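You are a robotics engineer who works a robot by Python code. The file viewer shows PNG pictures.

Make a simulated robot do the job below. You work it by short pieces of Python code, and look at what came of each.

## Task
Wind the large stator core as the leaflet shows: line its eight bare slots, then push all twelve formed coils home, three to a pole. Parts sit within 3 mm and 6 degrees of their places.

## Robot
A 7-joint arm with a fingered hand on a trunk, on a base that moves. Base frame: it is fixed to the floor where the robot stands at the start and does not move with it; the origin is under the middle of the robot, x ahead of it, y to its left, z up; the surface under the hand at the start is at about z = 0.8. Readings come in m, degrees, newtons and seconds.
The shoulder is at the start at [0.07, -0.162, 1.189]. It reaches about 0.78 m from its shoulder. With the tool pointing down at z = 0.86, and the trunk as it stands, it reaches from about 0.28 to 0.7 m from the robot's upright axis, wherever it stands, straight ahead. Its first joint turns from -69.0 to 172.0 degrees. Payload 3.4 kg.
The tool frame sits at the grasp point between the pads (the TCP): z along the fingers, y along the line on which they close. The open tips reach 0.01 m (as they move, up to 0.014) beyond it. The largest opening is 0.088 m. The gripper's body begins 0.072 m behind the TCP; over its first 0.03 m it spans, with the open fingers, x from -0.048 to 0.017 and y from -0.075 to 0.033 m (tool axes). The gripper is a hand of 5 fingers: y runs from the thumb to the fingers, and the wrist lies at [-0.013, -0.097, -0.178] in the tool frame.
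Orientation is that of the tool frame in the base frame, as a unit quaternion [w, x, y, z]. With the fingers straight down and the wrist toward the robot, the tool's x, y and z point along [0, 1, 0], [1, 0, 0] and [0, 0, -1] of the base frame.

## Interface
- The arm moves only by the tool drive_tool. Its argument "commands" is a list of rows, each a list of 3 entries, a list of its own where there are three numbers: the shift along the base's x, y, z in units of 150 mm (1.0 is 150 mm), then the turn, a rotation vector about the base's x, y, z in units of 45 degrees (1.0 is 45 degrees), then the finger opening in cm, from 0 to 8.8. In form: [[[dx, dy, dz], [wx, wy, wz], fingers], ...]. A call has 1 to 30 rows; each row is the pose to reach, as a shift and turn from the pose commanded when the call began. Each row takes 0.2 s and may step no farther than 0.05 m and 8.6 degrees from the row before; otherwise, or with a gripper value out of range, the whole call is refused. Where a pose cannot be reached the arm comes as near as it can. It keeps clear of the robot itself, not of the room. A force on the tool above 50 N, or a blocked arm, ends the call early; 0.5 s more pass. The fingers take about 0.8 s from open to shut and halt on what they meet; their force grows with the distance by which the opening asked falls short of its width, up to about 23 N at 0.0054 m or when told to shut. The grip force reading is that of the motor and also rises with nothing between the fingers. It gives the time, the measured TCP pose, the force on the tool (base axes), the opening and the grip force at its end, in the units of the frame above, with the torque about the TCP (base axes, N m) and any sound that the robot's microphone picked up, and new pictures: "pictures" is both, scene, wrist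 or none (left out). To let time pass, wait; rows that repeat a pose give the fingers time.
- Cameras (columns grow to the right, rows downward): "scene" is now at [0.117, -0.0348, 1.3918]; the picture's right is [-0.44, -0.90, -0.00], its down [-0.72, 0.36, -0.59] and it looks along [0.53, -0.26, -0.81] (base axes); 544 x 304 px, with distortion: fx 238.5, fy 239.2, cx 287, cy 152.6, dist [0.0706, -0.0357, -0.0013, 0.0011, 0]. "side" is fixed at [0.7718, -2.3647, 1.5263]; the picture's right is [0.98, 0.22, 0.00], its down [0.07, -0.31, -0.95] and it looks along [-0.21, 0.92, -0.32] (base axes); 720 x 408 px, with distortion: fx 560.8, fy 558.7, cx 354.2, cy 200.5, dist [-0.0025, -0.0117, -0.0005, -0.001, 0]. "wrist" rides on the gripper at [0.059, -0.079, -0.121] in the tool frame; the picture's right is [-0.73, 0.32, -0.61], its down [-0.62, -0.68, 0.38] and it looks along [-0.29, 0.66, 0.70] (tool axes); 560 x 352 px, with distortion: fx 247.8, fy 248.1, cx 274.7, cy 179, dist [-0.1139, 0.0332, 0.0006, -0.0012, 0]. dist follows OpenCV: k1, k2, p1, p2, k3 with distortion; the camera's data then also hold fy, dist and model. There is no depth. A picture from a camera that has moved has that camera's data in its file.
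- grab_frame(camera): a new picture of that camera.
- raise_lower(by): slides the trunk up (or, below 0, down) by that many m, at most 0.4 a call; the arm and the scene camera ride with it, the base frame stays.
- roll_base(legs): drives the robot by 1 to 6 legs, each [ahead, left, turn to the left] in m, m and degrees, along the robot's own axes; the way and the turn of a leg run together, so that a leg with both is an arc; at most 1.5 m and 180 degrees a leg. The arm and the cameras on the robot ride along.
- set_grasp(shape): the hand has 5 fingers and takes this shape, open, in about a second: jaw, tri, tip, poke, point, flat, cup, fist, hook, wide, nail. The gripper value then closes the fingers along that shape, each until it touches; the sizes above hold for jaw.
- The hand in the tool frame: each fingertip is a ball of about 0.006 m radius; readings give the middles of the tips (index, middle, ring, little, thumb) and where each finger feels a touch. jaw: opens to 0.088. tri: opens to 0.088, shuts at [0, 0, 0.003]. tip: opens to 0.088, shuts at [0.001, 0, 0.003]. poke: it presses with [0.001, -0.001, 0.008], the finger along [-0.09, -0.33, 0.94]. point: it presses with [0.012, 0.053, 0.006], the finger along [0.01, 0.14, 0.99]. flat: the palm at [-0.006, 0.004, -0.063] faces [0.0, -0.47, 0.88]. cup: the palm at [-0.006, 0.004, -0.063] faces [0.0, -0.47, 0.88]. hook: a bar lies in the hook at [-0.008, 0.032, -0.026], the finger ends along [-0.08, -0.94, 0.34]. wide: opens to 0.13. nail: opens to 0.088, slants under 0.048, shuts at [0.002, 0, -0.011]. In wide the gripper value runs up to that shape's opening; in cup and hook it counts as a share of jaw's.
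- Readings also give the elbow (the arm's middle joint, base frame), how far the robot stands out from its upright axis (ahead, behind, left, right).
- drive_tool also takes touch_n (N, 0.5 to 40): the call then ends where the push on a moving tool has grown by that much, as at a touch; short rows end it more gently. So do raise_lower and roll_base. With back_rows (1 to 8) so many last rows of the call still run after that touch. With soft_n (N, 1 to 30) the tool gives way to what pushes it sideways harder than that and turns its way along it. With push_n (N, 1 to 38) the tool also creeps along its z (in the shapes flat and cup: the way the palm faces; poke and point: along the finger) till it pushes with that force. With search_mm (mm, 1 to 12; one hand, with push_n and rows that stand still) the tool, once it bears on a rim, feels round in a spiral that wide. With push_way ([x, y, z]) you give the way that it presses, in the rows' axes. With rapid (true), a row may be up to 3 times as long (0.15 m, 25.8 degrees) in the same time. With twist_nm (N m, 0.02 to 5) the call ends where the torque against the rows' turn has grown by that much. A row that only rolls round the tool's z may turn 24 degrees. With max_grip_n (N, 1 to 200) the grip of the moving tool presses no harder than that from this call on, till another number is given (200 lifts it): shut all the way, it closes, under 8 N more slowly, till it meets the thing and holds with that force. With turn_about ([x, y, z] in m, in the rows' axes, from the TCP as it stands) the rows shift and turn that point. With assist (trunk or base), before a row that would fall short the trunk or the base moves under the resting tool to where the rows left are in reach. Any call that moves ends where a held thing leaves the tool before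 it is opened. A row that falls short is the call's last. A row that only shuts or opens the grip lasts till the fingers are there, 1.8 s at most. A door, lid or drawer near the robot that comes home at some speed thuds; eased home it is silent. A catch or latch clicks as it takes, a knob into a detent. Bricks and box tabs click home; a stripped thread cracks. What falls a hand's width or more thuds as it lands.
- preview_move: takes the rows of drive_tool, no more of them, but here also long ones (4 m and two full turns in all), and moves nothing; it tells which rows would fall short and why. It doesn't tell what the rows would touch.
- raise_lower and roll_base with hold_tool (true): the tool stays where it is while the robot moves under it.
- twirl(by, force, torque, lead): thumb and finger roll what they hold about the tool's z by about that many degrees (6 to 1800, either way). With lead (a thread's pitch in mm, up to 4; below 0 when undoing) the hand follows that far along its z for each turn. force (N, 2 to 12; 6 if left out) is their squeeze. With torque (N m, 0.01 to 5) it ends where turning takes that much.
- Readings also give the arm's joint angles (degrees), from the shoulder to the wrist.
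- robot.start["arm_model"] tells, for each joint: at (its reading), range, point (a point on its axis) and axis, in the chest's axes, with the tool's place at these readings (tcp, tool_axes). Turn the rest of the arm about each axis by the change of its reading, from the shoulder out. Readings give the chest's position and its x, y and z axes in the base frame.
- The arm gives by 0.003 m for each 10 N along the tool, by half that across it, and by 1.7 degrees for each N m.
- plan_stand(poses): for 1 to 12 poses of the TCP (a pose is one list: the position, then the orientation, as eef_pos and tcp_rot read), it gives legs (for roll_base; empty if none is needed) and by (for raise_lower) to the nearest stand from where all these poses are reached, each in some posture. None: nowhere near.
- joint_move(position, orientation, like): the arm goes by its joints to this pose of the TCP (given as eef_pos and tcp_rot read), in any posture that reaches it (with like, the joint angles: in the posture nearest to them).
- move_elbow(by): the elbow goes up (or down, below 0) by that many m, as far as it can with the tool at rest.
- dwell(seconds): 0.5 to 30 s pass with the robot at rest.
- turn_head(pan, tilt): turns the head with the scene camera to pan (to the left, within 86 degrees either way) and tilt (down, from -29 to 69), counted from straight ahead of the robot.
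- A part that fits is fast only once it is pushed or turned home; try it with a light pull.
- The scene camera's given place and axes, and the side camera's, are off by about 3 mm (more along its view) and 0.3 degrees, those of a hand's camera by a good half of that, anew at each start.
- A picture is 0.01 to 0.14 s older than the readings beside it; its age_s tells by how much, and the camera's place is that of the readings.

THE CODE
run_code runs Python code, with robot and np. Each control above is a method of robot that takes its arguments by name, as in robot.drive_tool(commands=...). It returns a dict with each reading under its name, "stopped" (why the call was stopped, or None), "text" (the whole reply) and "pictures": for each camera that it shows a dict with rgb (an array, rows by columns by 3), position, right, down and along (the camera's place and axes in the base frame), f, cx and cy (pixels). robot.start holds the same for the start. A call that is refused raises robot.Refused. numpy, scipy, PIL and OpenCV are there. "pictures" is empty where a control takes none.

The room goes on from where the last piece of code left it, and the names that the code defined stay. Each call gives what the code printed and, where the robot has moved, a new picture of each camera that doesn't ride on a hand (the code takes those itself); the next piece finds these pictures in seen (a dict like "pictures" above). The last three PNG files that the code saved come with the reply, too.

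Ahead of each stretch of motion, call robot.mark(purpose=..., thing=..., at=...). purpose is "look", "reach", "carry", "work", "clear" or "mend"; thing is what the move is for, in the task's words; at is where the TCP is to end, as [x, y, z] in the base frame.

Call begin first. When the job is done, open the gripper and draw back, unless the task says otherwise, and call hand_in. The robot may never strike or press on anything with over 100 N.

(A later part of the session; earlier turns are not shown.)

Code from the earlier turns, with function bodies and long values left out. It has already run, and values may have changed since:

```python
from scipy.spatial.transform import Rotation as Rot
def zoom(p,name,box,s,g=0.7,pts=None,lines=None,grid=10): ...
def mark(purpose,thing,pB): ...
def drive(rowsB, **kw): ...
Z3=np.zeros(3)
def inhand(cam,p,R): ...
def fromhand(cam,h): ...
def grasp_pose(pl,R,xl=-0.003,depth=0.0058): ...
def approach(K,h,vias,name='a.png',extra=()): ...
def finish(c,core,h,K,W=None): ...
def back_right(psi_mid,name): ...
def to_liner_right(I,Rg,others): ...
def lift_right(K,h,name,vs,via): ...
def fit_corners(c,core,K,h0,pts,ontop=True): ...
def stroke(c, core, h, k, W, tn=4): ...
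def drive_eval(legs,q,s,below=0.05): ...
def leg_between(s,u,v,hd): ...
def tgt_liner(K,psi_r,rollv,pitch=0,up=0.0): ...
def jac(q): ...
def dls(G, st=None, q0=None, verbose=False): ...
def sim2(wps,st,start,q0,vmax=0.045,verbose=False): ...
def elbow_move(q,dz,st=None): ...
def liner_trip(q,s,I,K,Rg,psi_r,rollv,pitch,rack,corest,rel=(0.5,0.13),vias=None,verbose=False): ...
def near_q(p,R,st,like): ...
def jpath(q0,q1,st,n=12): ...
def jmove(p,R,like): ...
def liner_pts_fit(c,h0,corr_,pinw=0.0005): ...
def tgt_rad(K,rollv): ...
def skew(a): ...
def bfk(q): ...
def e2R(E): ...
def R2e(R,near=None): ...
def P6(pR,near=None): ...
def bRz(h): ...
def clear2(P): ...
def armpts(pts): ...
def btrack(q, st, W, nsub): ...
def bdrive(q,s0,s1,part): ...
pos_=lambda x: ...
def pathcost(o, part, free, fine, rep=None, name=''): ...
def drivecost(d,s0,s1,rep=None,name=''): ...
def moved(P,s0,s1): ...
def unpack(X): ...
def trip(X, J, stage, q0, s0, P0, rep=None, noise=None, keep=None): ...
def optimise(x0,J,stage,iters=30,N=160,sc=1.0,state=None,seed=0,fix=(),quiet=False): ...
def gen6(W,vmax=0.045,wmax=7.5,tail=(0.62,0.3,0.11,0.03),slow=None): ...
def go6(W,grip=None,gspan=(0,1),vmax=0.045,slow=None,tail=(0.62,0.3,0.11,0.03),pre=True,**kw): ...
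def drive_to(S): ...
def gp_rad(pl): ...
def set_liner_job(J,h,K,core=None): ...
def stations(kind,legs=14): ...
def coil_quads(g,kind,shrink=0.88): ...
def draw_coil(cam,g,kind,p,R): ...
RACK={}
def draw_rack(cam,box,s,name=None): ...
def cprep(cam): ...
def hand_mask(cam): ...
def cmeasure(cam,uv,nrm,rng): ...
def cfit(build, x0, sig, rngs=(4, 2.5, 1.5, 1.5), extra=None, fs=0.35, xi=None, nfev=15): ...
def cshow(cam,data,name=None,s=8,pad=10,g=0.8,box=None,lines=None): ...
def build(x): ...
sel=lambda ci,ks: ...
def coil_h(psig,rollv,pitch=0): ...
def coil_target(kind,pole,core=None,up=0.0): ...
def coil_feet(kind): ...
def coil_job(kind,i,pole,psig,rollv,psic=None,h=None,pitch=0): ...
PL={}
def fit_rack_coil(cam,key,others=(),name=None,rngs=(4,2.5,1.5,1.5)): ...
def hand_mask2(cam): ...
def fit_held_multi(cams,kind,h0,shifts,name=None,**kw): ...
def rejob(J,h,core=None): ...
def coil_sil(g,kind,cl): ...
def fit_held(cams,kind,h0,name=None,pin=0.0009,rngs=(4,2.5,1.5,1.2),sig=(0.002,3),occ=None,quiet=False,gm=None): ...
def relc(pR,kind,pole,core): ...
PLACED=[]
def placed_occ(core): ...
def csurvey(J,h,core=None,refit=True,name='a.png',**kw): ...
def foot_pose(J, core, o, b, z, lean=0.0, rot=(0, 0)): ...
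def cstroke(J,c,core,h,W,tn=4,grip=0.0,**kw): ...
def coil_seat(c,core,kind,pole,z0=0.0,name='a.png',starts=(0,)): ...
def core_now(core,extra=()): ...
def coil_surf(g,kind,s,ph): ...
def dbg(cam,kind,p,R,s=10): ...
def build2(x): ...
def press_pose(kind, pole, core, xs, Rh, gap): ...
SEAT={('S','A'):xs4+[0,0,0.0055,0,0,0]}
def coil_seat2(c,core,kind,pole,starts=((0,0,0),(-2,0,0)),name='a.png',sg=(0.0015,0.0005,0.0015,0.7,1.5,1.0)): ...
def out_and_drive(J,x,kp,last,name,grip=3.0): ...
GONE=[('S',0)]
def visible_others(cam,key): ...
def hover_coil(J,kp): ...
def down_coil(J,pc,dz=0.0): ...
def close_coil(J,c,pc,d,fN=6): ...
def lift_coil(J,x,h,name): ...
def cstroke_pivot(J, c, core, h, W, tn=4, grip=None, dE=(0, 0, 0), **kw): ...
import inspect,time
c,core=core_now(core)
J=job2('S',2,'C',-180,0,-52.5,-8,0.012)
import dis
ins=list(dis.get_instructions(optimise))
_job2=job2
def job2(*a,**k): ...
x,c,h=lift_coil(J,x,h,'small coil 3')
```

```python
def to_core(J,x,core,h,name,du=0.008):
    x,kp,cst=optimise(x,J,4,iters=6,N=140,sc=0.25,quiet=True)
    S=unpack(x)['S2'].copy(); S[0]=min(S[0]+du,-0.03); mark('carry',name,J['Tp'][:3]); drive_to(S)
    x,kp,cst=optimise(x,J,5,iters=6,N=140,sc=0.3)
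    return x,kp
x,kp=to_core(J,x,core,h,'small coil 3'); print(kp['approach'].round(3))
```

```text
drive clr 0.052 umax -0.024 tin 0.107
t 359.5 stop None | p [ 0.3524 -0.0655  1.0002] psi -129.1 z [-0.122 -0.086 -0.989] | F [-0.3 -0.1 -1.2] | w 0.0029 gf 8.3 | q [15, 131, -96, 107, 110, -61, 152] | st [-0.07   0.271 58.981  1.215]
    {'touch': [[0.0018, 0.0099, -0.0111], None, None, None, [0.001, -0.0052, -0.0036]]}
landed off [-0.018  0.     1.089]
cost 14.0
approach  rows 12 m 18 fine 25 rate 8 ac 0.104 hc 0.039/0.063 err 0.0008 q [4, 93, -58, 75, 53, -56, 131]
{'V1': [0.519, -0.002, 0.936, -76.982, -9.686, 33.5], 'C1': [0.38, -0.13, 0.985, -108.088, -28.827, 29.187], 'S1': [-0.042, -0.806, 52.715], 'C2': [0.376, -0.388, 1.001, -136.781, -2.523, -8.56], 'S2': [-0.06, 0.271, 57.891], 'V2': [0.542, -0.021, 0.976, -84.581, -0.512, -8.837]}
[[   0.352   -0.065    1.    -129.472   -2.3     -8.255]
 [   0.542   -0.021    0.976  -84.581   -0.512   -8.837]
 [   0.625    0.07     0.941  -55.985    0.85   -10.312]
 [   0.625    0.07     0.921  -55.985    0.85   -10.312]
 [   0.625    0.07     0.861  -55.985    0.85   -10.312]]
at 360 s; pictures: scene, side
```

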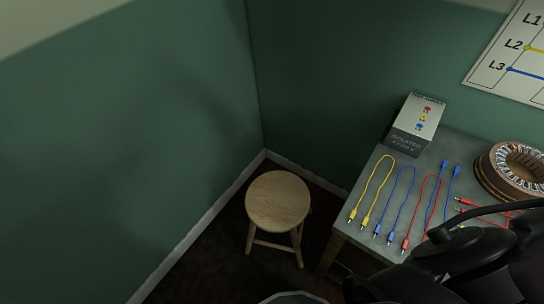

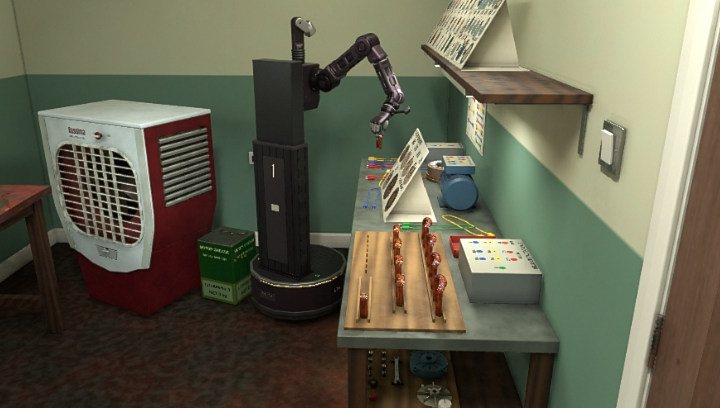

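```python
go6(kp['approach'][:-1]); c,core,h=csurvey(J,h,core,True,'a.png'); zoom(c,'b.png',(100,100,420,352),3)
```

```text
model {'n': 14, 'm': 17, 'step': 6, 'ac': np.float64(0.097), 'hc': np.float64(0.06), 'err': np.float64(0.0), 'q': [-2, 105, -55, 82, 60, -54, 130]}
preview: every row is in reach
t 363.3 stop None | p [0.6229 0.0731 0.9226] psi -56.4 z [ 0.111 -0.138 -0.984] | F [ 0.1  0.2 -0.9] | w 0.0027 gf 8.1 | q [4, 105, -59, 85, 59, -56, 131] | st [-0.069  0.272 58.986  1.215]
    {'touch': [[0.0027, 0.0105, -0.0103], None, None, None, [-0.0002, -0.0043, -0.0041]]}
held n 57 rms 0.26 arch [-1.1  2.9 -8.1] down [-0.021 -0.175  0.984] out [-0.052 -0.983 -0.176] | tips [  0.7  -1.9 -10.3] touch [-0.5 -2.4 -0.8] | moved [-0.5  0.1  1.8] [ 0.4  0.2 -0.4] sd 0.90
core n 294 rms 0.16 [0.6642 0.0173 0.8618] yaw 37.40 [0.0038 0.0004]
feet (out,aside,over core top) mm [[4.3, 0.6, 13.5], [4.1, 0.6, 13.5]] rot [ 0.1  0.2 -0.6]
at 363 s; pictures: scene, side, a.png, b.png
```

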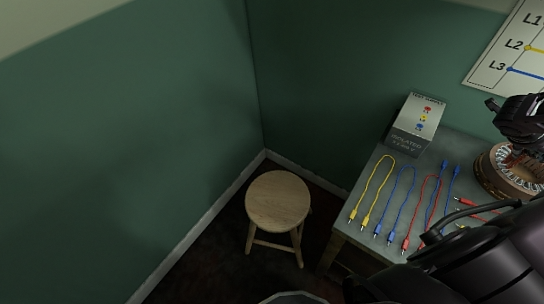

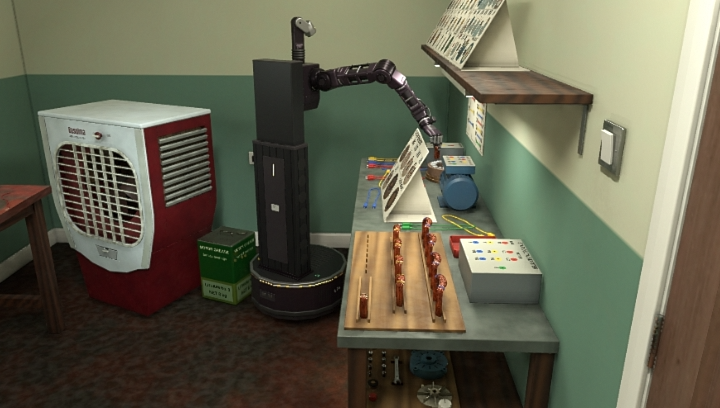

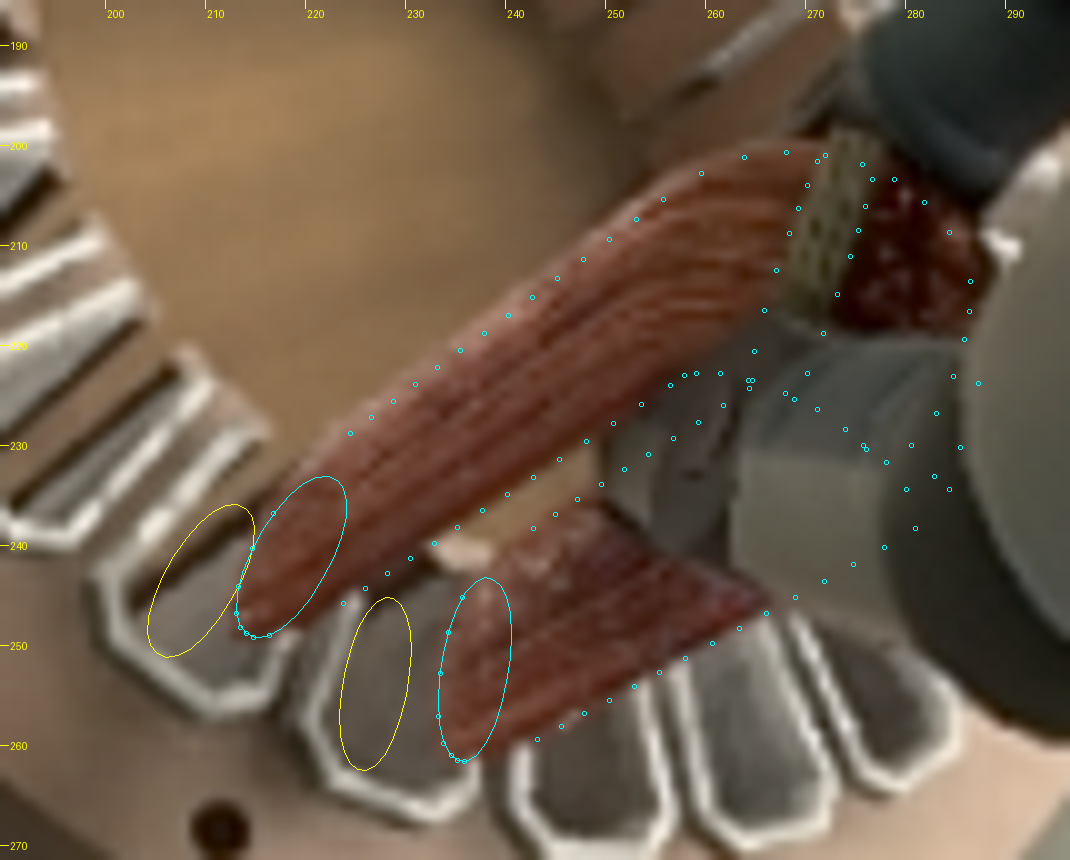

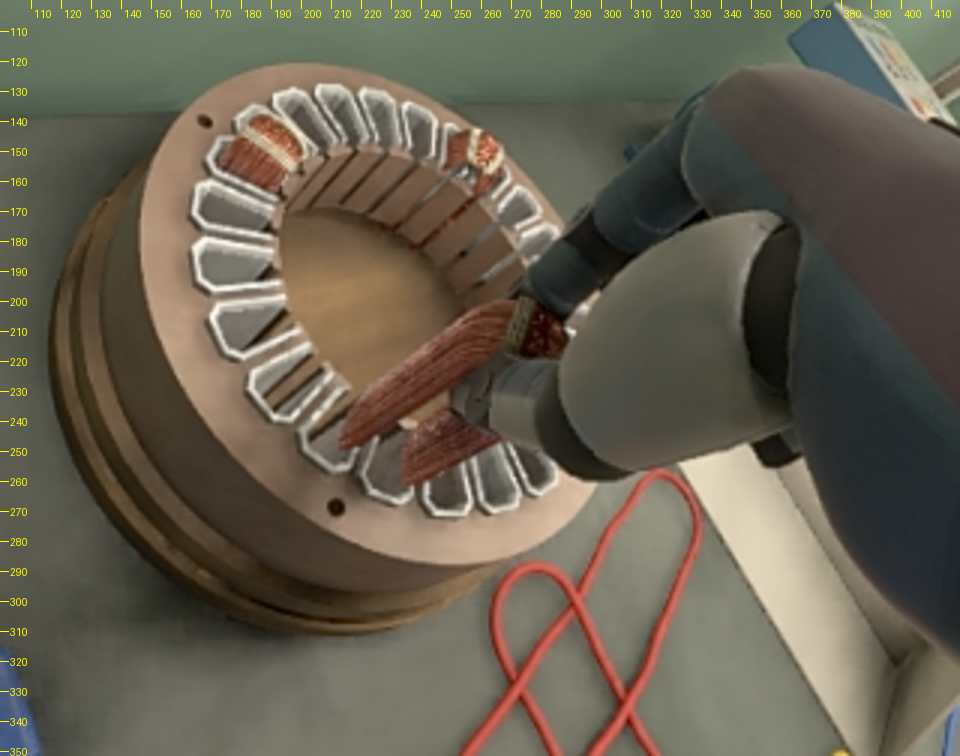

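```python
h=J['h']; relc(fromhand(c,h),'S','C',core)
r=cstroke(J,c,core,h,[(-0.3,0,10,0),(-0.6,0,7,0),(-0.6,0,5.5,0),(-0.6,0,5.5,0)],tn=3)
c,core,h=csurvey(J,h,core,False,'a.png')
```

```text
feet (out,aside,over core top) mm [[4.8, -0.3, 15.2], [4.8, -0.3, 15.2]] rot [-0.2 -0.  -0.2]
t 364.5 stop None | p [0.6269 0.069  0.9145] psi -56.1 z [ 0.11  -0.143 -0.984] | F [-0.5 -0.1 -0.8] | w 0.0027 gf 7.8 | q [4, 103, -60, 83, 58, -56, 130] | st [-0.068  0.272 58.986  1.215]
    {'touch': [[0.0021, 0.01, -0.0111], None, None, None, [0.0, -0.0049, -0.0042]]}
core n 301 rms 0.15 [0.6642 0.0187 0.8629] yaw 37.42 [0.0013 0.001 ]
feet (out,aside,over core top) mm [[-2.3, 0.1, 6.2], [-2.2, 0.1, 6.2]] rot [0.1 0.1 0.1]
at 364 s; pictures: scene, side, a.png
```

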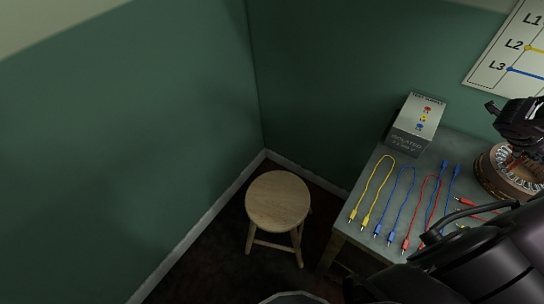

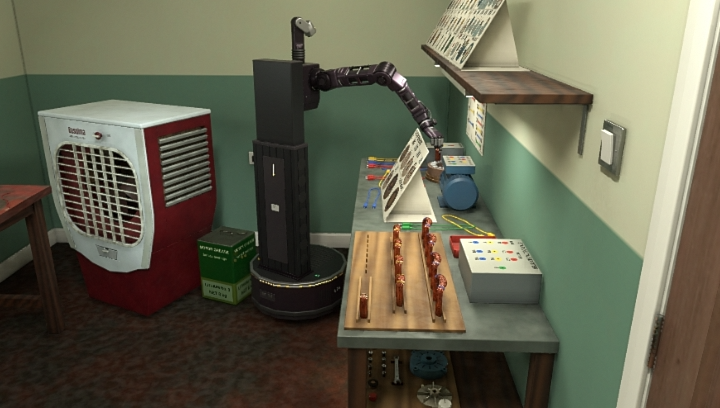

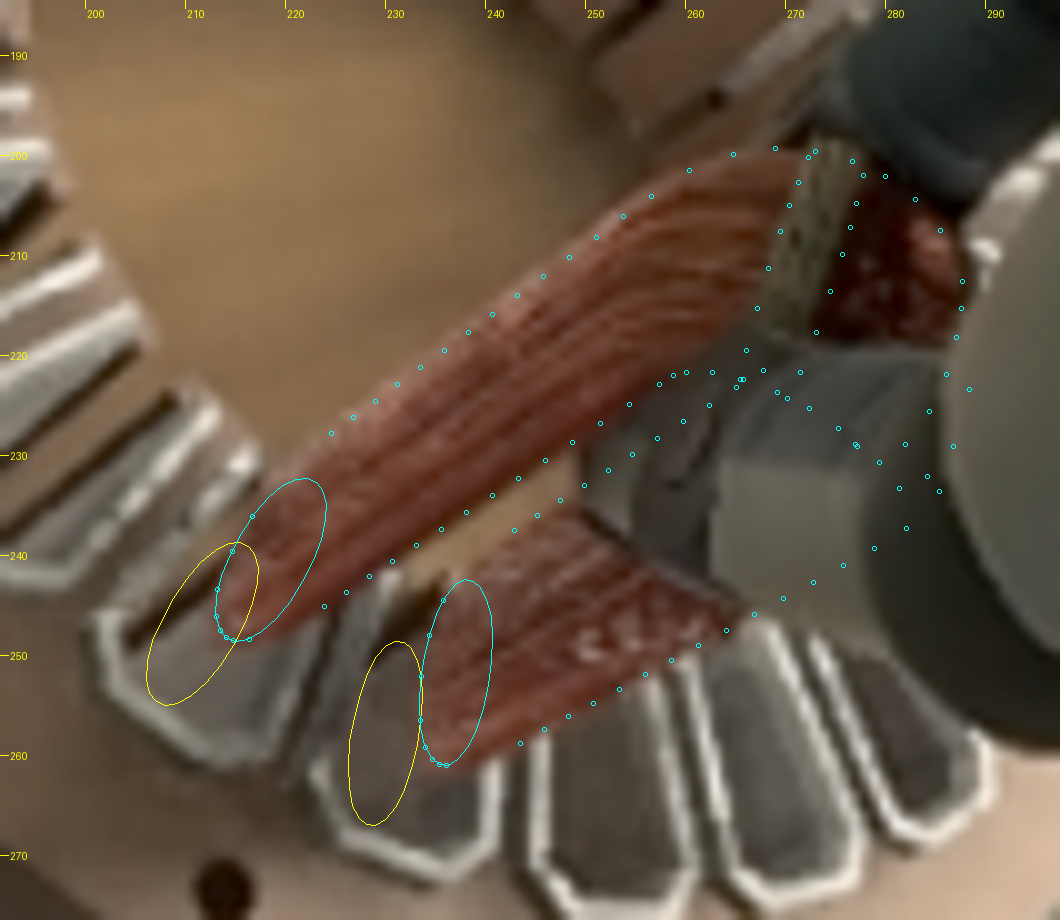

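```python
FEED=[(-0.6,0,4.5,0),(-0.5,0,2,0),(-0.5,0,-1,0),(-0.5,0,-4.5,0),(-0.4,0,-9,0),(-0.4,0,-14,0),(-0.4,0,-19,0),(-0.4,0,-24,0),(-0.4,0,-29,0),(-0.4,0,-32,0)]
mark('work','small coil 3',J['Tq'][:3]+[0,0,0.013])
r=cstroke(J,c,core,h,FEED,tn=4)
c,core,h=csurvey(J,h,core,False,'a.png')
```

```text
t 367.1 stop None | p [0.6261 0.0687 0.8751] psi -56.0 z [ 0.111 -0.142 -0.984] | F [-0.5 -0.3 -0.4] | w 0.003 gf 7.3 | q [3, 97, -59, 78, 54, -56, 132] | st [-0.069  0.272 58.986  1.215]
    {'touch': [[0.0019, 0.0096, -0.0098], None, None, None, [0.0003, -0.0051, -0.0043]]}
core n 246 rms 0.17 [0.6642 0.0183 0.8621] yaw 37.47 [ 0.0004 -0.001 ]
feet (out,aside,over core top) mm [[-1.6, 0.5, -32.6], [-1.6, 0.5, -32.6]] rot [0.2 0.1 0. ]
at 367 s; pictures: scene, side, a.png
```

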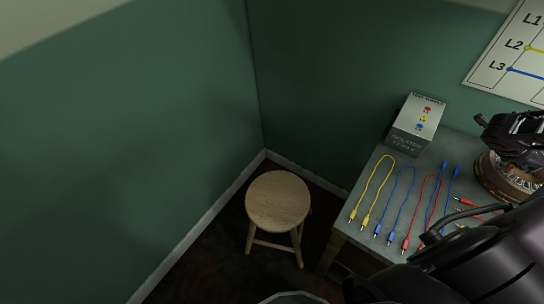

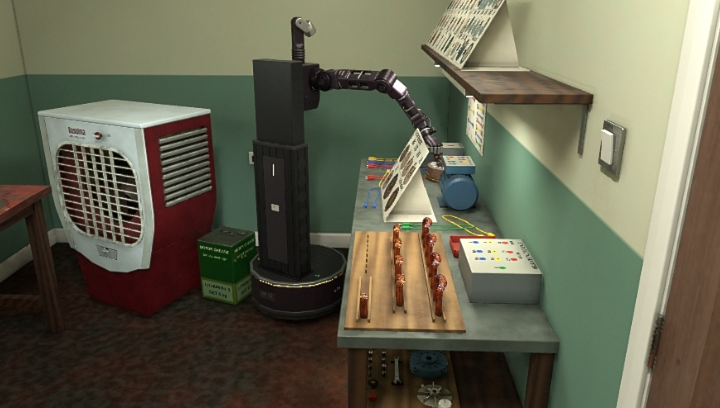

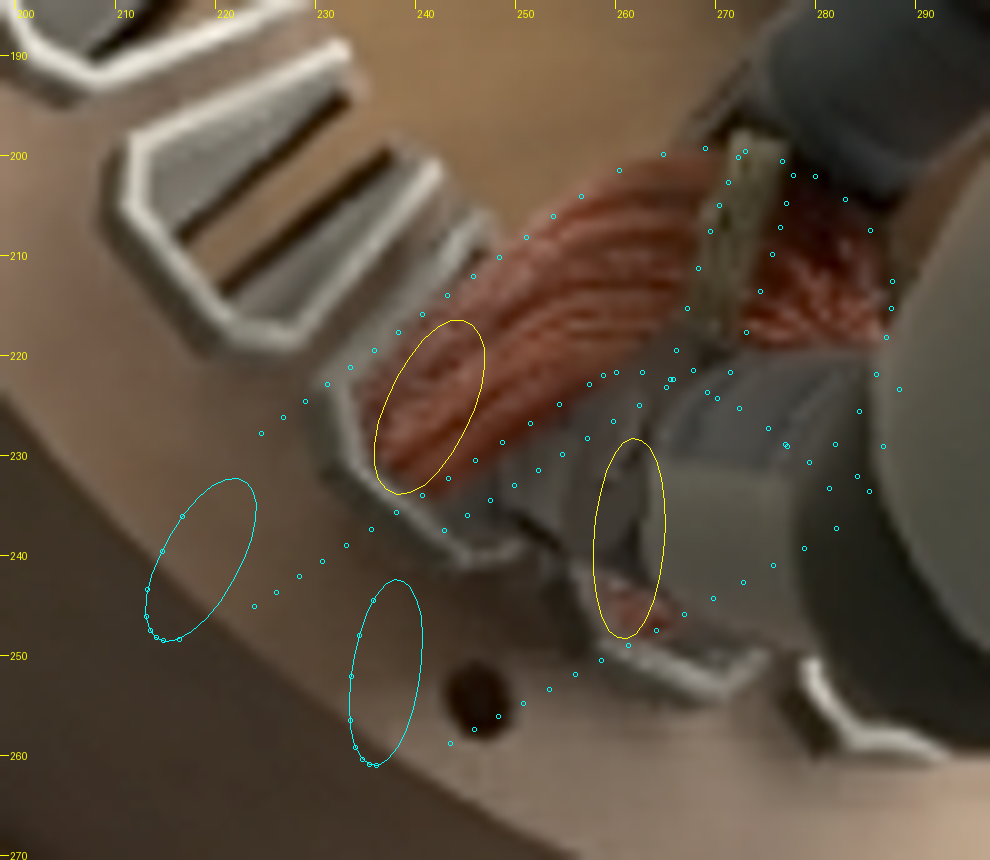

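```python
def release(J,c,core,h,op=2.9,o=0.0,up=0.002):
    p,R=fromhand(c,h); pt,Rt=coil_target(J['kind'],J['pole'],core); e=Rt.T@(p-pt); d=Rt@np.array([o/1000-e[0],-e[1]*0.5,0]); d=d*min(1,0.002/np.linalg.norm(d)); U=np.array([0,0,up])
    r=drive([(d*0.7,Z3,0.0),(d,Z3,1.0),(d+U*.3,Z3,1.7),(d+U*.7,Z3,2.4),(d+U,Z3,op),(d+U,Z3,op)],touch_n=5); print(r.get('sound'))
    PLACED.append((J['kind'],J['pole'])); GONE.append((J['kind'],J['i']))
    c,core=core_now(core); SEAT[J['kind'],J['pole']]=coil_seat2(c,core,J['kind'],J['pole'],name='a.png'); return c,core
c,core=release(J,c,core,h); zoom(c,'b.png',(100,80,420,352),3)
```

```text
t 369.2 stop None | p [0.6252 0.0721 0.8773] psi -56.0 z [ 0.11  -0.142 -0.984] | F [0.3 0.4 0. ] | w 0.0297 gf 0.0 | q [4, 97, -59, 79, 54, -56, 132] | st [-0.069  0.272 58.986  1.215]
None
core n 240 rms 0.17 [0.6643 0.019  0.8623] yaw 37.42 [ 0.0003 -0.0002]
coil S C off mm [ 0.77  0.17 -0.31] rot [ 0.3 -0.7 -0.3] n 33 rms 0.27 sd [0.61 0.37 0.66] [0.6 1.2 0.8]
at 369 s; pictures: scene, side, a.png, b.png
```

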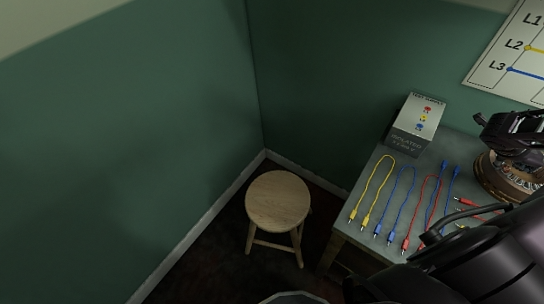

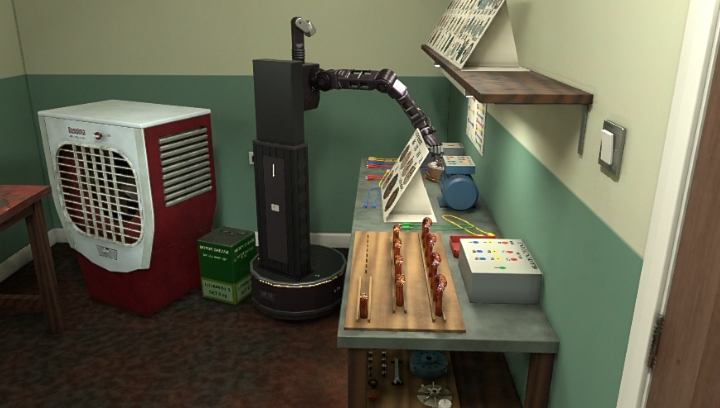

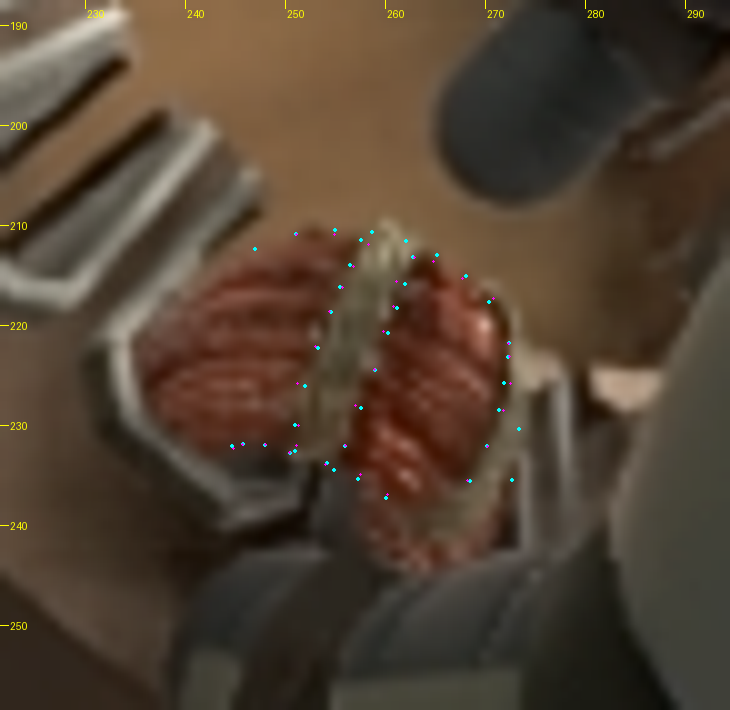

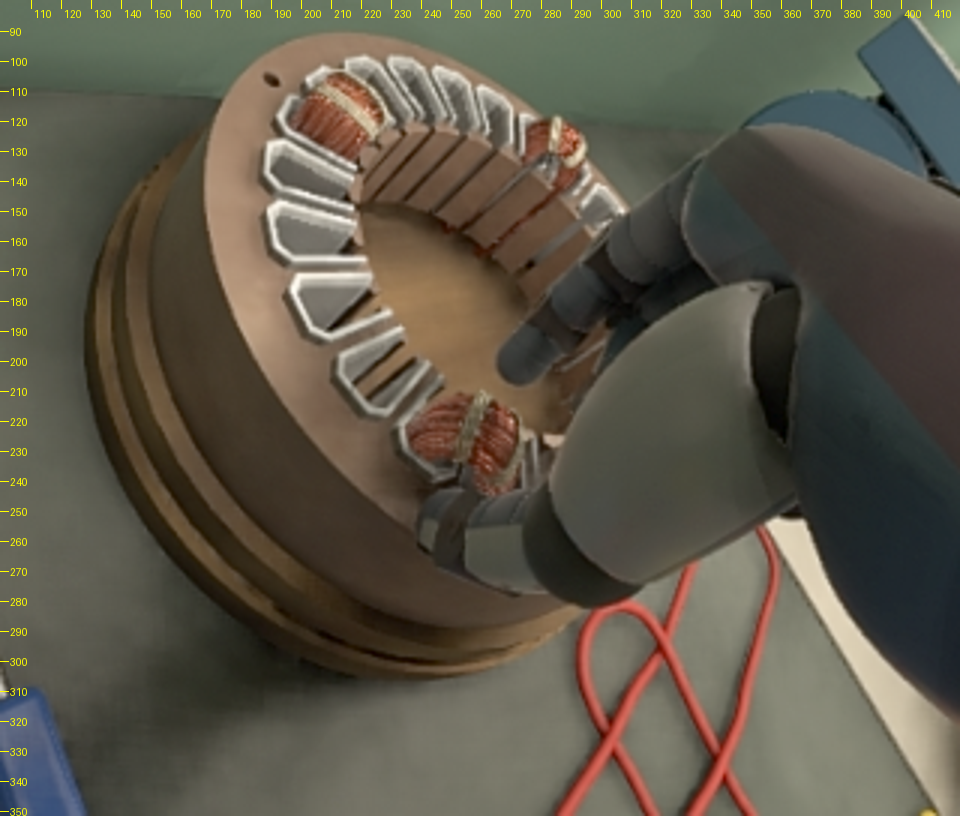

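```python
res={}
Jt=job2('S',3,'D',-180,0,37.5,-8,0.012); x0=PL['SC3'][0].copy(); x0[13]-=0.058; x0[:3]=[0.5,0.05,0.95]
x0[21:24]=[-0.05,0.1,55]; x0[24:30]=[0.52,-0.03,1.0,-20,0,-5]; x0[15:21]=[0.38,-0.36,1.0,-110,0,-5]
print('=== -180'); res['a']=optimise(x0,Jt,0,iters=40,N=160,sc=0.8,seed=1)+(Jt,)
Jt=job2('S',3,'D',180,-12,37.5,-8,0.012); x0=PL['SD1'][0].copy(); x0[13]-=0.175; x0[:6]=[0.55,0.1,0.96,20,-5,0]
print('=== +180'); res['b']=optimise(x0,Jt,0,iters=40,N=160,sc=0.8,seed=1)+(Jt,)
```

```text
=== -180
cost 151.1
out       rows 10 m 12 fine 0 rate 10 ac 0.119 hc 0.046/0.120 err 0.0008 q [20, 135, -94, 122, 122, -55, 126]
drive     to [-0.05  -0.853 48.308  1.215] clr 0.060 umax -0.032 tin 0.090
reach     rows 10 m 11 fine 13 rate 10 ac 0.135 hc 0.057/0.101 err 0.0007 q [13, 99, -105, 70, 149, -67, 157]
lift      rows 11 m 11 fine 0 rate 8 ac 0.144 hc 0.050/0.110 err 0.0009 q [3, 129, -74, 122, 93, -56, 156]
drive     to [-0.066  0.15  50.451  1.215] clr 0.048 umax -0.050 tin 0.102
approach  rows 21 m 13 fine 41 rate 10 ac -0.008 hc 0.050/0.051 err 0.0016 q [31, 94, -90, 66, 38, 23, 66]
{'V1': [0.495, 0.067, 0.928, -76.929, -7.797, 8.666], 'C1': [0.363, -0.209, 0.983, -109.633, -26.342, 14.742], 'S1': [-0.05, -0.853, 48.308], 'C2': [0.406, -0.306, 0.976, -108.019, -7.721, -3.657], 'S2': [-0.066, 0.15, 50.451], 'V2': [0.535, -0.001, 1.029, -15.297, -2.689, -0.9]}
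=== +180
cost 114.5
out       rows 25 m 18 fine 0 rate 8 ac 0.101 hc 0.073/0.113 err 0.0015 q [28, 129, -78, 112, -6, 54, 44]
drive     to [-0.045 -1.056 61.445  1.215] clr 0.047 umax -0.045 tin 0.090
reach     rows 8 m 15 fine 21 rate 8 ac 0.108 hc 0.063/0.096 err 0.0012 q [38, 109, -118, 98, -31, 58, -10]
lift      rows 7 m 16 fine 0 rate 11 ac 0.105 hc 0.037/0.104 err 0.0017 q [29, 115, -72, 105, -16, 55, 52]
drive     to [-0.052  0.259 28.224  1.215] clr 0.056 umax -0.045 tin 0.088
approach  rows 11 m 27 fine 39 rate 14 ac 0.018 hc 0.040/0.055 err 0.0008 q [15, 76, -35, 64, -64, 24, 124]
{'V1': [0.598, 0.199, 0.966, 21.975, -3.344, 0.348], 'C1': [0.462, -0.043, 1.018, 127.274, -8.073, -5.03], 'S1': [-0.045, -1.056, 61.445], 'C2': [0.478, 0.028, 0.978, 135.826, -7.214, -7.41], 'S2': [-0.052, 0.259, 28.224], 'V2': [0.553, 0.005, 0.976, 61.514, -7.653, -7.336]}
at 369 s; pictures: none, as the robot has not moved
```

```python
for rl in (-12,-20,0):
    Jt=job2('S',3,'D',180,rl,37.5,-8,0.012); x0=res['b'][0].copy()
    print('=== +180',rl); res['b',rl]=optimise(x0,Jt,0,iters=40,N=160,sc=0.5,seed=2)+(Jt,)
```

```text
=== +180 -12
cost 112.4
out       rows 25 m 13 fine 0 rate 8 ac 0.091 hc 0.071/0.113 err 0.0016 q [5, 134, -75, 115, 16, 51, 24]
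drive     to [-0.039 -0.99  60.108  1.215] clr 0.047 umax -0.039 tin 0.090
reach     rows 9 m 15 fine 22 rate 8 ac 0.100 hc 0.061/0.096 err 0.0017 q [16, 104, -115, 89, -13, 58, -32]
lift      rows 8 m 13 fine 0 rate 8 ac 0.094 hc 0.038/0.104 err 0.0016 q [12, 121, -78, 101, 11, 59, 22]
drive     to [-0.039  0.264 40.045  1.215] clr 0.047 umax -0.039 tin 0.110
approach  rows 11 m 24 fine 43 rate 7 ac 0.018 hc 0.036/0.064 err 0.0006 q [12, 94, -71, 68, 43, 20, 46]
{'V1': [0.597, 0.221, 0.976, 20.108, -6.909, 2.721], 'C1': [0.455, -0.05, 1.012, 124.385, -5.702, -2.122], 'S1': [-0.039, -0.99, 60.108], 'C2': [0.486, -0.04, 0.979, 128.365, -10.107, -9.712], 'S2': [-0.039, 0.264, 40.045], 'V2': [0.538, 0.048, 0.958, 64.04, -10.38, -8.037]}
=== +180 -20
cost 105.3
out       rows 26 m 14 fine 0 rate 8 ac 0.088 hc 0.069/0.110 err 0.0016 q [4, 133, -70, 116, 18, 48, 19]
drive     to [-0.041 -1.04  60.206  1.215] clr 0.046 umax -0.041 tin 0.090
reach     rows 8 m 16 fine 21 rate 8 ac 0.102 hc 0.060/0.092 err 0.0016 q [14, 104, -109, 93, -10, 59, -35]
lift      rows 8 m 14 fine 0 rate 8 ac 0.092 hc 0.037/0.100 err 0.0015 q [11, 119, -75, 99, 14, 59, 16]
drive     to [-0.041  0.322 36.259  1.215] clr 0.047 umax -0.041 tin 0.095
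approach  rows 11 m 24 fine 37 rate 8 ac 0.036 hc 0.043/0.066 err 0.0006 q [9, 91, -66, 62, 41, 20, 39]
{'V1': [0.607, 0.231, 0.976, 26.851, -11.81, 2.482], 'C1': [0.461, -0.013, 1.013, 129.338, -12.217, -3.692], 'S1': [-0.041, -1.04, 60.206], 'C2': [0.505, -0.018, 0.979, 131.275, -17.149, -9.937], 'S2': [-0.041, 0.322, 36.259], 'V2': [0.55, 0.053, 0.991, 64.607, -18.031, -8.232]}
=== +180 0
cost 147.8
out       rows 25 m 15 fine 0 rate 8 ac 0.102 hc 0.040/0.087 err 0.0016 q [5, 132, -72, 114, 5, 52, 36]
drive     to [-0.047 -0.949 60.34   1.215] clr 0.048 umax -0.047 tin 0.090
reach     rows 8 m 17 fine 24 rate 8 ac 0.104 hc 0.062/0.101 err 0.0018 q [16, 103, -116, 86, -21, 56, -21]
lift      rows 9 m 14 fine 0 rate 8 ac 0.117 hc 0.038/0.110 err 0.0015 q [14, 125, -87, 106, 10, 56, 31]
drive     to [-0.041  0.147 48.61   1.215] clr 0.046 umax -0.041 tin 0.127
approach  rows 11 m 24 fine 41 rate 7 ac -0.008 hc 0.035/0.051 err 0.0009 q [21, 97, -82, 76, 50, 19, 53]
{'V1': [0.603, 0.232, 0.944, 18.518, -1.923, 1.341], 'C1': [0.443, -0.057, 1.004, 127.467, 1.089, -0.973], 'S1': [-0.047, -0.949, 60.34], 'C2': [0.447, -0.082, 0.972, 119.493, 1.812, -7.009], 'S2': [-0.041, 0.147, 48.61], 'V2': [0.555, 0.02, 0.956, 58.131, 1.648, -9.13]}
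at 369 s; pictures: none, as the robot has not moved
```

```python
x,kp,cst,J=res['b',-20]
x,kp,cst=optimise(x,J,0,iters=15,N=160,sc=0.25,seed=3); PL['SD3']=(x,kp,cst)
print(kp['out'].round(3)); G=gen6(kp['out']); print(len(G[0]),dls(G))
```

```text
cost 105.2
out       rows 26 m 14 fine 0 rate 8 ac 0.088 hc 0.074/0.115 err 0.0017 q [4, 133, -68, 117, 18, 48, 19]
drive     to [-0.038 -1.042 60.98   1.215] clr 0.047 umax -0.038 tin 0.090
reach     rows 8 m 16 fine 22 rate 8 ac 0.099 hc 0.060/0.092 err 0.0017 q [15, 104, -111, 93, -9, 58, -37]
lift      rows 8 m 13 fine 0 rate 8 ac 0.091 hc 0.038/0.100 err 0.0015 q [12, 119, -77, 99, 15, 60, 14]
drive     to [-0.041  0.321 36.098  1.215] clr 0.048 umax -0.038 tin 0.095
approach  rows 11 m 22 fine 37 rate 8 ac 0.036 hc 0.043/0.067 err 0.0006 q [8, 91, -64, 62, 40, 20, 40]
{'V1': [0.606, 0.237, 0.982, 25.997, -12.281, 2.136], 'C1': [0.46, -0.007, 1.013, 130.434, -12.766, -3.622], 'S1': [-0.038, -1.042, 60.98], 'C2': [0.503, -0.015, 0.98, 131.791, -18.129, -11.534], 'S2': [-0.041, 0.321, 36.098], 'V2': [0.555, 0.054, 0.992, 64.922, -18.324, -10.349]}
[[  0.625   0.072   0.877 -55.912   0.646 -10.341]
 [  0.625   0.072   0.912 -55.912   0.646 -10.341]
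 [  0.606   0.237   0.982  25.997 -12.281   2.136]
 [  0.391   0.265   1.013 130.434 -12.766  -3.622]]
29 {'n': 29, 'm': 15, 'step': 7, 'ac': np.float64(0.083), 'hc': np.float64(0.087), 'err': np.float64(0.0), 'q': [9, 131, -69, 117, 12, 47, 24]}
at 369 s; pictures: none, as the robot has not moved
```

```python
x,kp,cst=out_and_drive(J,x,kp,'small coil 3','small coil 4',3.0)
print(kp['reach'].round(3))
```

```text
model {'n': 29, 'm': 15, 'step': 7, 'ac': np.float64(0.083), 'hc': np.float64(0.087), 'err': np.float64(0.0), 'q': [9, 131, -69, 117, 12, 47, 24]}
preview: every row is in reach
t 375.2 stop None | p [0.3911 0.2624 1.013 ] psi 131.1 z [ 0.125  0.188 -0.974] | F [-0.2 -0.1  0.4] | w 0.0297 gf 0.1 | q [7, 133, -69, 117, 15, 47, 22] | st [-0.069  0.273 58.986  1.215]
drive clr 0.046 umax -0.037 tin 0.090
t 381.6 stop None | p [ 0.415  -1.0512  1.0125] psi 130.7 z [ 0.126  0.189 -0.974] | F [-0.  -0.2  0. ] | w 0.0297 gf 0.0 | q [7, 133, -69, 117, 15, 47, 22] | st [-0.044 -1.037 58.561  1.215]
landed off [-0.007  0.    -1.575]
cost 55.3
reach     rows 8 m 16 fine 20 rate 8 ac 0.109 hc 0.061/0.092 err 0.0017 q [15, 105, -107, 92, -14, 60, -32]
lift      rows 7 m 13 fine 0 rate 8 ac 0.100 hc 0.037/0.100 err 0.0013 q [13, 119, -75, 99, 9, 60, 17]
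drive     to [-0.041  0.318 35.705  1.215] clr 0.053 umax -0.041 tin 0.097
approach  rows 12 m 22 fine 38 rate 8 ac 0.037 hc 0.043/0.066 err 0.0006 q [13, 91, -67, 63, 38, 19, 40]
{'V1': [0.606, 0.237, 0.982, 25.997, -12.281, 2.136], 'C1': [0.46, -0.007, 1.013, 130.434, -12.766, -3.622], 'S1': [-0.037, -1.037, 60.136], 'C2': [0.498, -0.031, 0.978, 133.399, -17.187, -10.483], 'S2': [-0.041, 0.318, 35.705], 'V2': [0.553, 0.049, 0.989, 67.761, -18.319, -9.921]}
[[  0.415  -1.051   1.012 129.879 -12.614  -3.68 ]
 [  0.322  -1.246   0.907 180.    -20.     -8.   ]
 [  0.322  -1.246   0.857 180.    -20.     -8.   ]]
at 382 s; pictures: scene, side
```

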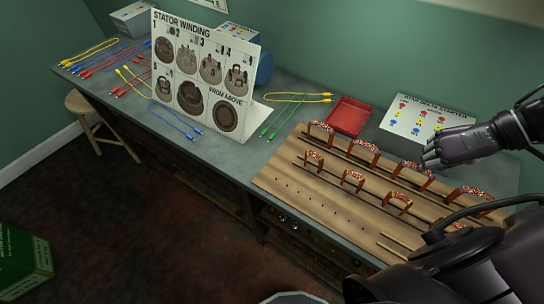

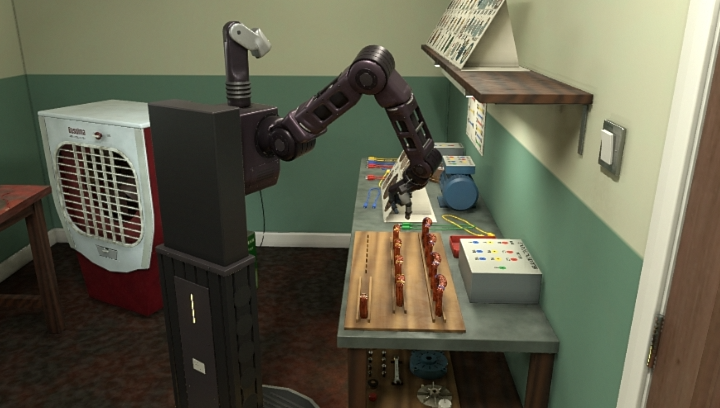

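```python
c,pc=hover_coil(J,kp); 
assert np.linalg.norm(pc[0]-RACK['S',3])<0.006
c,pc,d=down_coil(J,pc)
```

```text
model {'n': 11, 'm': 15, 'step': 7, 'ac': np.float64(0.104), 'hc': np.float64(0.083), 'err': np.float64(0.0), 'q': [14, 108, -105, 95, -14, 61, -32]}
preview: every row is in reach
t 384.2 stop None | p [ 0.322  -1.245   0.8754] psi -177.4 z [-0.134  0.338 -0.932] | F [-0.1 -1.  -0.2] | w 0.0297 gf 0.0 | q [14, 109, -105, 96, -15, 60, -31] | st [-0.044 -1.037 58.561  1.216]
coil ('S', 3) n 64 rms 0.25 d mm [-0.32  2.97 -0.97] [-0.04  0.33] yaw -0.3 sd [0.58 0.57 0.39]
to go [ -0.6   2.  -19.8]
t 385.4 stop None | p [ 0.3202 -1.2428  0.8581] psi -177.2 z [-0.141  0.34  -0.93 ] | F [-0.3 -0.6 -1.2] | w 0.0297 gf 0.1 | q [15, 105, -106, 94, -14, 59, -32] | st [-0.044 -1.037 58.561  1.216]
coil ('S', 3) n 47 rms 0.28 d mm [-1.44  2.13  1.05] [-0.16  0.24] yaw 0.1 sd [0.63 0.59 0.37]
left [ 0.  -1.  -0.4]
tips rel arch [[-19.4, 0.8, -8.5], [20.8, 2.8, -13.7]]
at 385 s; pictures: scene, side, a.png
```

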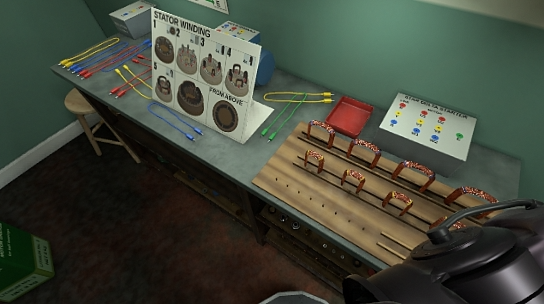

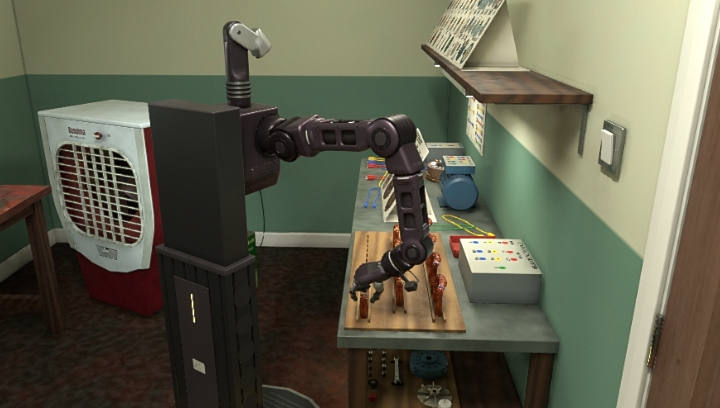

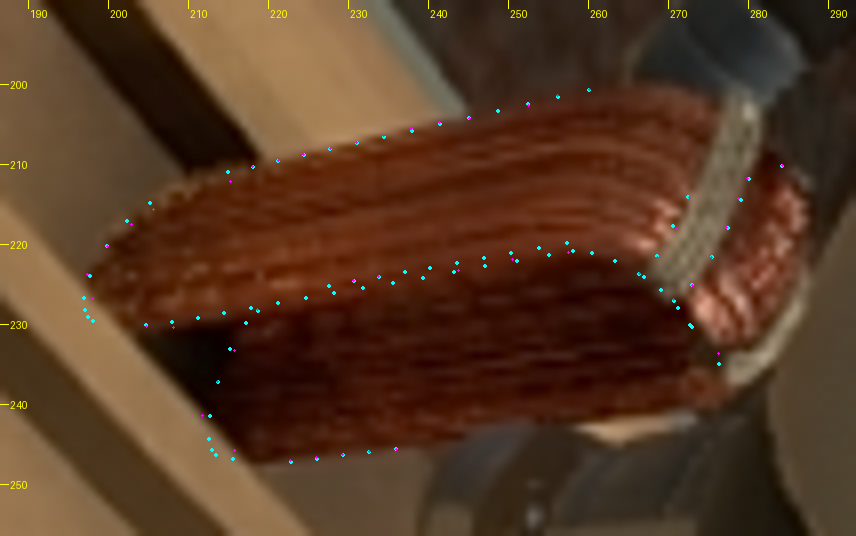

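```python
pc=(RACK['S',3]+np.array([-0.8,2.7,-0.2])/1000,pc[1]); d=np.array([0.3,-0.8,-1.3])/1000
c,h=close_coil(J,c,pc,d,8); print(Rot.from_matrix(J['h0'][1].T@h[1]).as_rotvec(degrees=True).round(1))
```

```text
t 387.4 stop None | p [ 0.3198 -1.2424  0.8548] psi -177.2 z [-0.14   0.342 -0.929] | F [-0.5 -0.1 -0.7] | w 0.002 gf 6.1 | q [15, 105, -106, 93, -14, 59, -32] | st [-0.044 -1.037 58.561  1.216]
    {'mean force': [0.03, -0.13, 0.28], 'touch': [[0.0007, 0.0073, -0.0002], None, None, None, [-0.0004, -0.0075, -0.0041]]}
held n 26 rms 0.25 arch [ -5.1  -0.7 -10.6] down [ 0.299 -0.06   0.952] out [ 0.056 -0.995 -0.08 ] | tips [ -1.4  -1.5 -13.8] touch [-1.  -2.5 -9.5] | moved [ 0.1 -0.   0.1] [ 0.5  0.1 -0.5] sd 1.06
in rack [1.6 1.7 0.8] [ 2.7  4.3 -1.9] [0.0008, 0.0066, 0.0031] [0.0, -0.0067, 0.0015]
[ 2.5  4.2 -2. ]
at 387 s; pictures: scene, side, a.png
```

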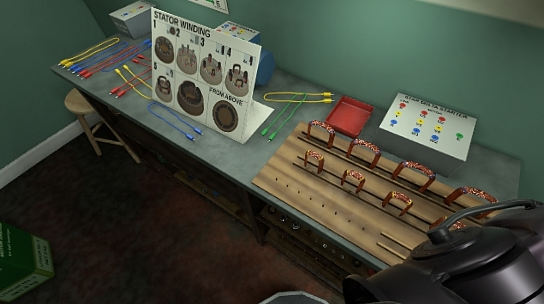

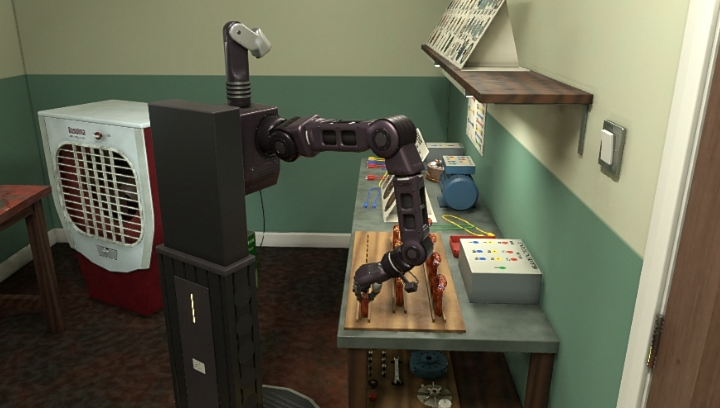

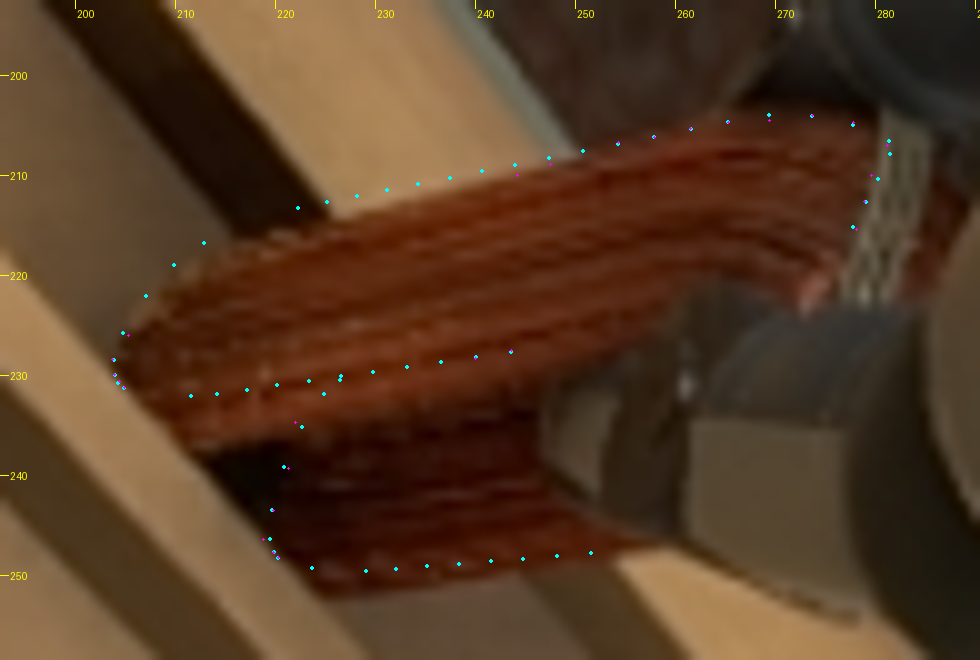

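```python
h0=inhand(c,pc[0],pc[1])
ST_=[(dx,dy,dz,rx,ry,0) for dx in (0,2) for dy,dz in ((0,0),(2,2)) for rx in (0,4) for ry in (0,-5)]
h=fit_held_multi([c],'S',h0,ST_,'a.png'); print(Rot.from_matrix(J['h0'][1].T@h[1]).as_rotvec(degrees=True).round(1),((fromhand(c,h)[0]-pc[0])*1000).round(1))
```

```text
held n 34 rms 0.19 arch [ -4.9   0.1 -10.5] down [ 0.295 -0.133  0.946] out [-0.067 -0.991 -0.118] | tips [ -1.7  -1.2 -13.7] touch [-1.1 -2.3 -9.4] | moved [ 0.1 -0.  -0.4] [1.2 0.9 0.6] sd 0.89
[ 2.8 -0.1  4. ] [0.8 1.6 0.9]
at 387 s; pictures: a.png
```

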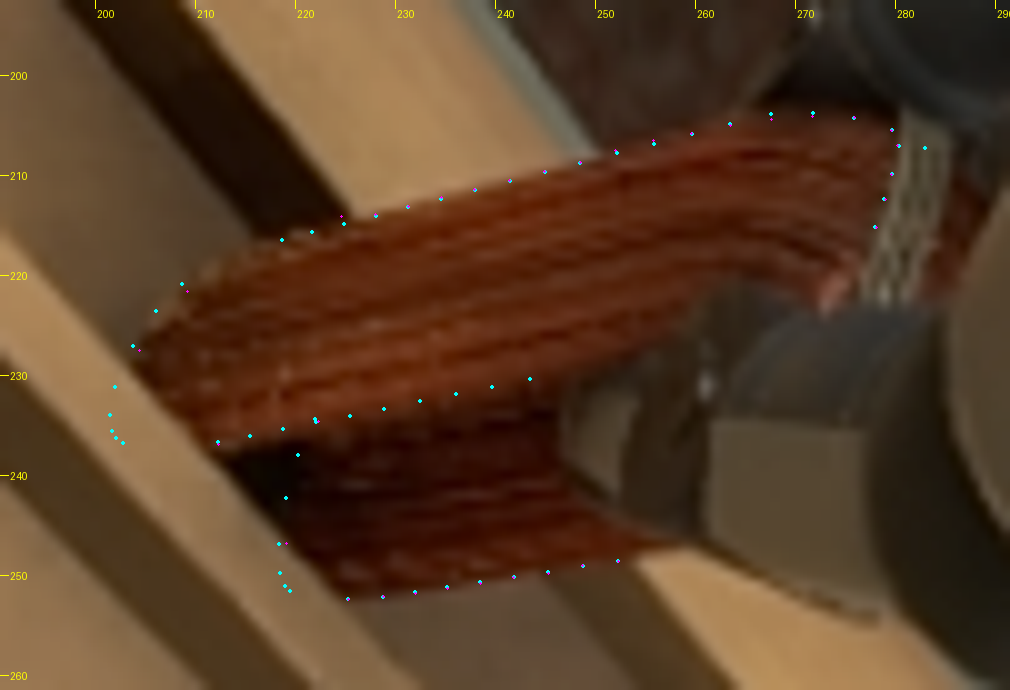

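```python
x,c,h=lift_coil(J,x,h,'small coil 4'); print(Rot.from_matrix(J['h0'][1].T@h[1]).as_rotvec(degrees=True).round(1), c['r'].get('touch')); print(J['Tp'])
```

```text
cost 45.3
lift      rows 7 m 14 fine 0 rate 8 ac 0.100 hc 0.038/0.098 err 0.0013 q [13, 119, -75, 99, 9, 60, 16]
drive     to [-0.039  0.32  36.531  1.216] clr 0.047 umax -0.039 tin 0.099
approach  rows 12 m 22 fine 38 rate 8 ac 0.041 hc 0.043/0.069 err 0.0006 q [11, 91, -68, 63, 41, 18, 44]
{'V1': [0.606, 0.237, 0.982, 25.997, -12.281, 2.136], 'C1': [0.46, -0.007, 1.013, 130.434, -12.766, -3.622], 'S1': [-0.037, -1.037, 60.136], 'C2': [0.498, -0.034, 0.977, 133.939, -17.746, -9.828], 'S2': [-0.039, 0.32, 36.531], 'V2': [0.552, 0.059, 0.989, 68.821, -17.62, -9.611]}
model {'n': 12, 'm': 13, 'step': 7, 'ac': np.float64(0.096), 'hc': np.float64(0.069), 'err': np.float64(0.0), 'q': [12, 119, -75, 99, 10, 60, 16]}
preview: every row is in reach
t 390.5 stop None | p [ 0.4545 -1.0716  0.9789] psi 137.2 z [ 0.095  0.333 -0.938] | F [-0.   0.9  0.1] | w 0.0031 gf 7.7 | q [12, 120, -75, 99, 10, 60, 16] | st [-0.044 -1.037 58.567  1.216]
    {'touch': [[0.0031, 0.009, -0.01], None, None, None, [0.0024, -0.007, -0.0051]]}
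[0.0025, 0.0043, 0.0026] [0.0015, -0.0064, 0.002]
held n 52 rms 0.19 arch [ -3.4   0.8 -11.8] down [ 0.223 -0.146  0.964] out [-0.09  -0.988 -0.129] | tips [ -0.4  -2.  -15. ] touch [-1.3 -5.  -5.4] | moved [ 0.1 -0.1 -0.1] [0.1 0.  0.1] sd 0.84
[ 7.1 -0.9  5.1] [[0.0031, 0.009, -0.01], None, None, None, [0.0024, -0.007, -0.0051]]
[  0.6138  -0.0194   0.9192  32.1538 -12.8622  -8.5928]
at 391 s; pictures: scene, side, a.png
```

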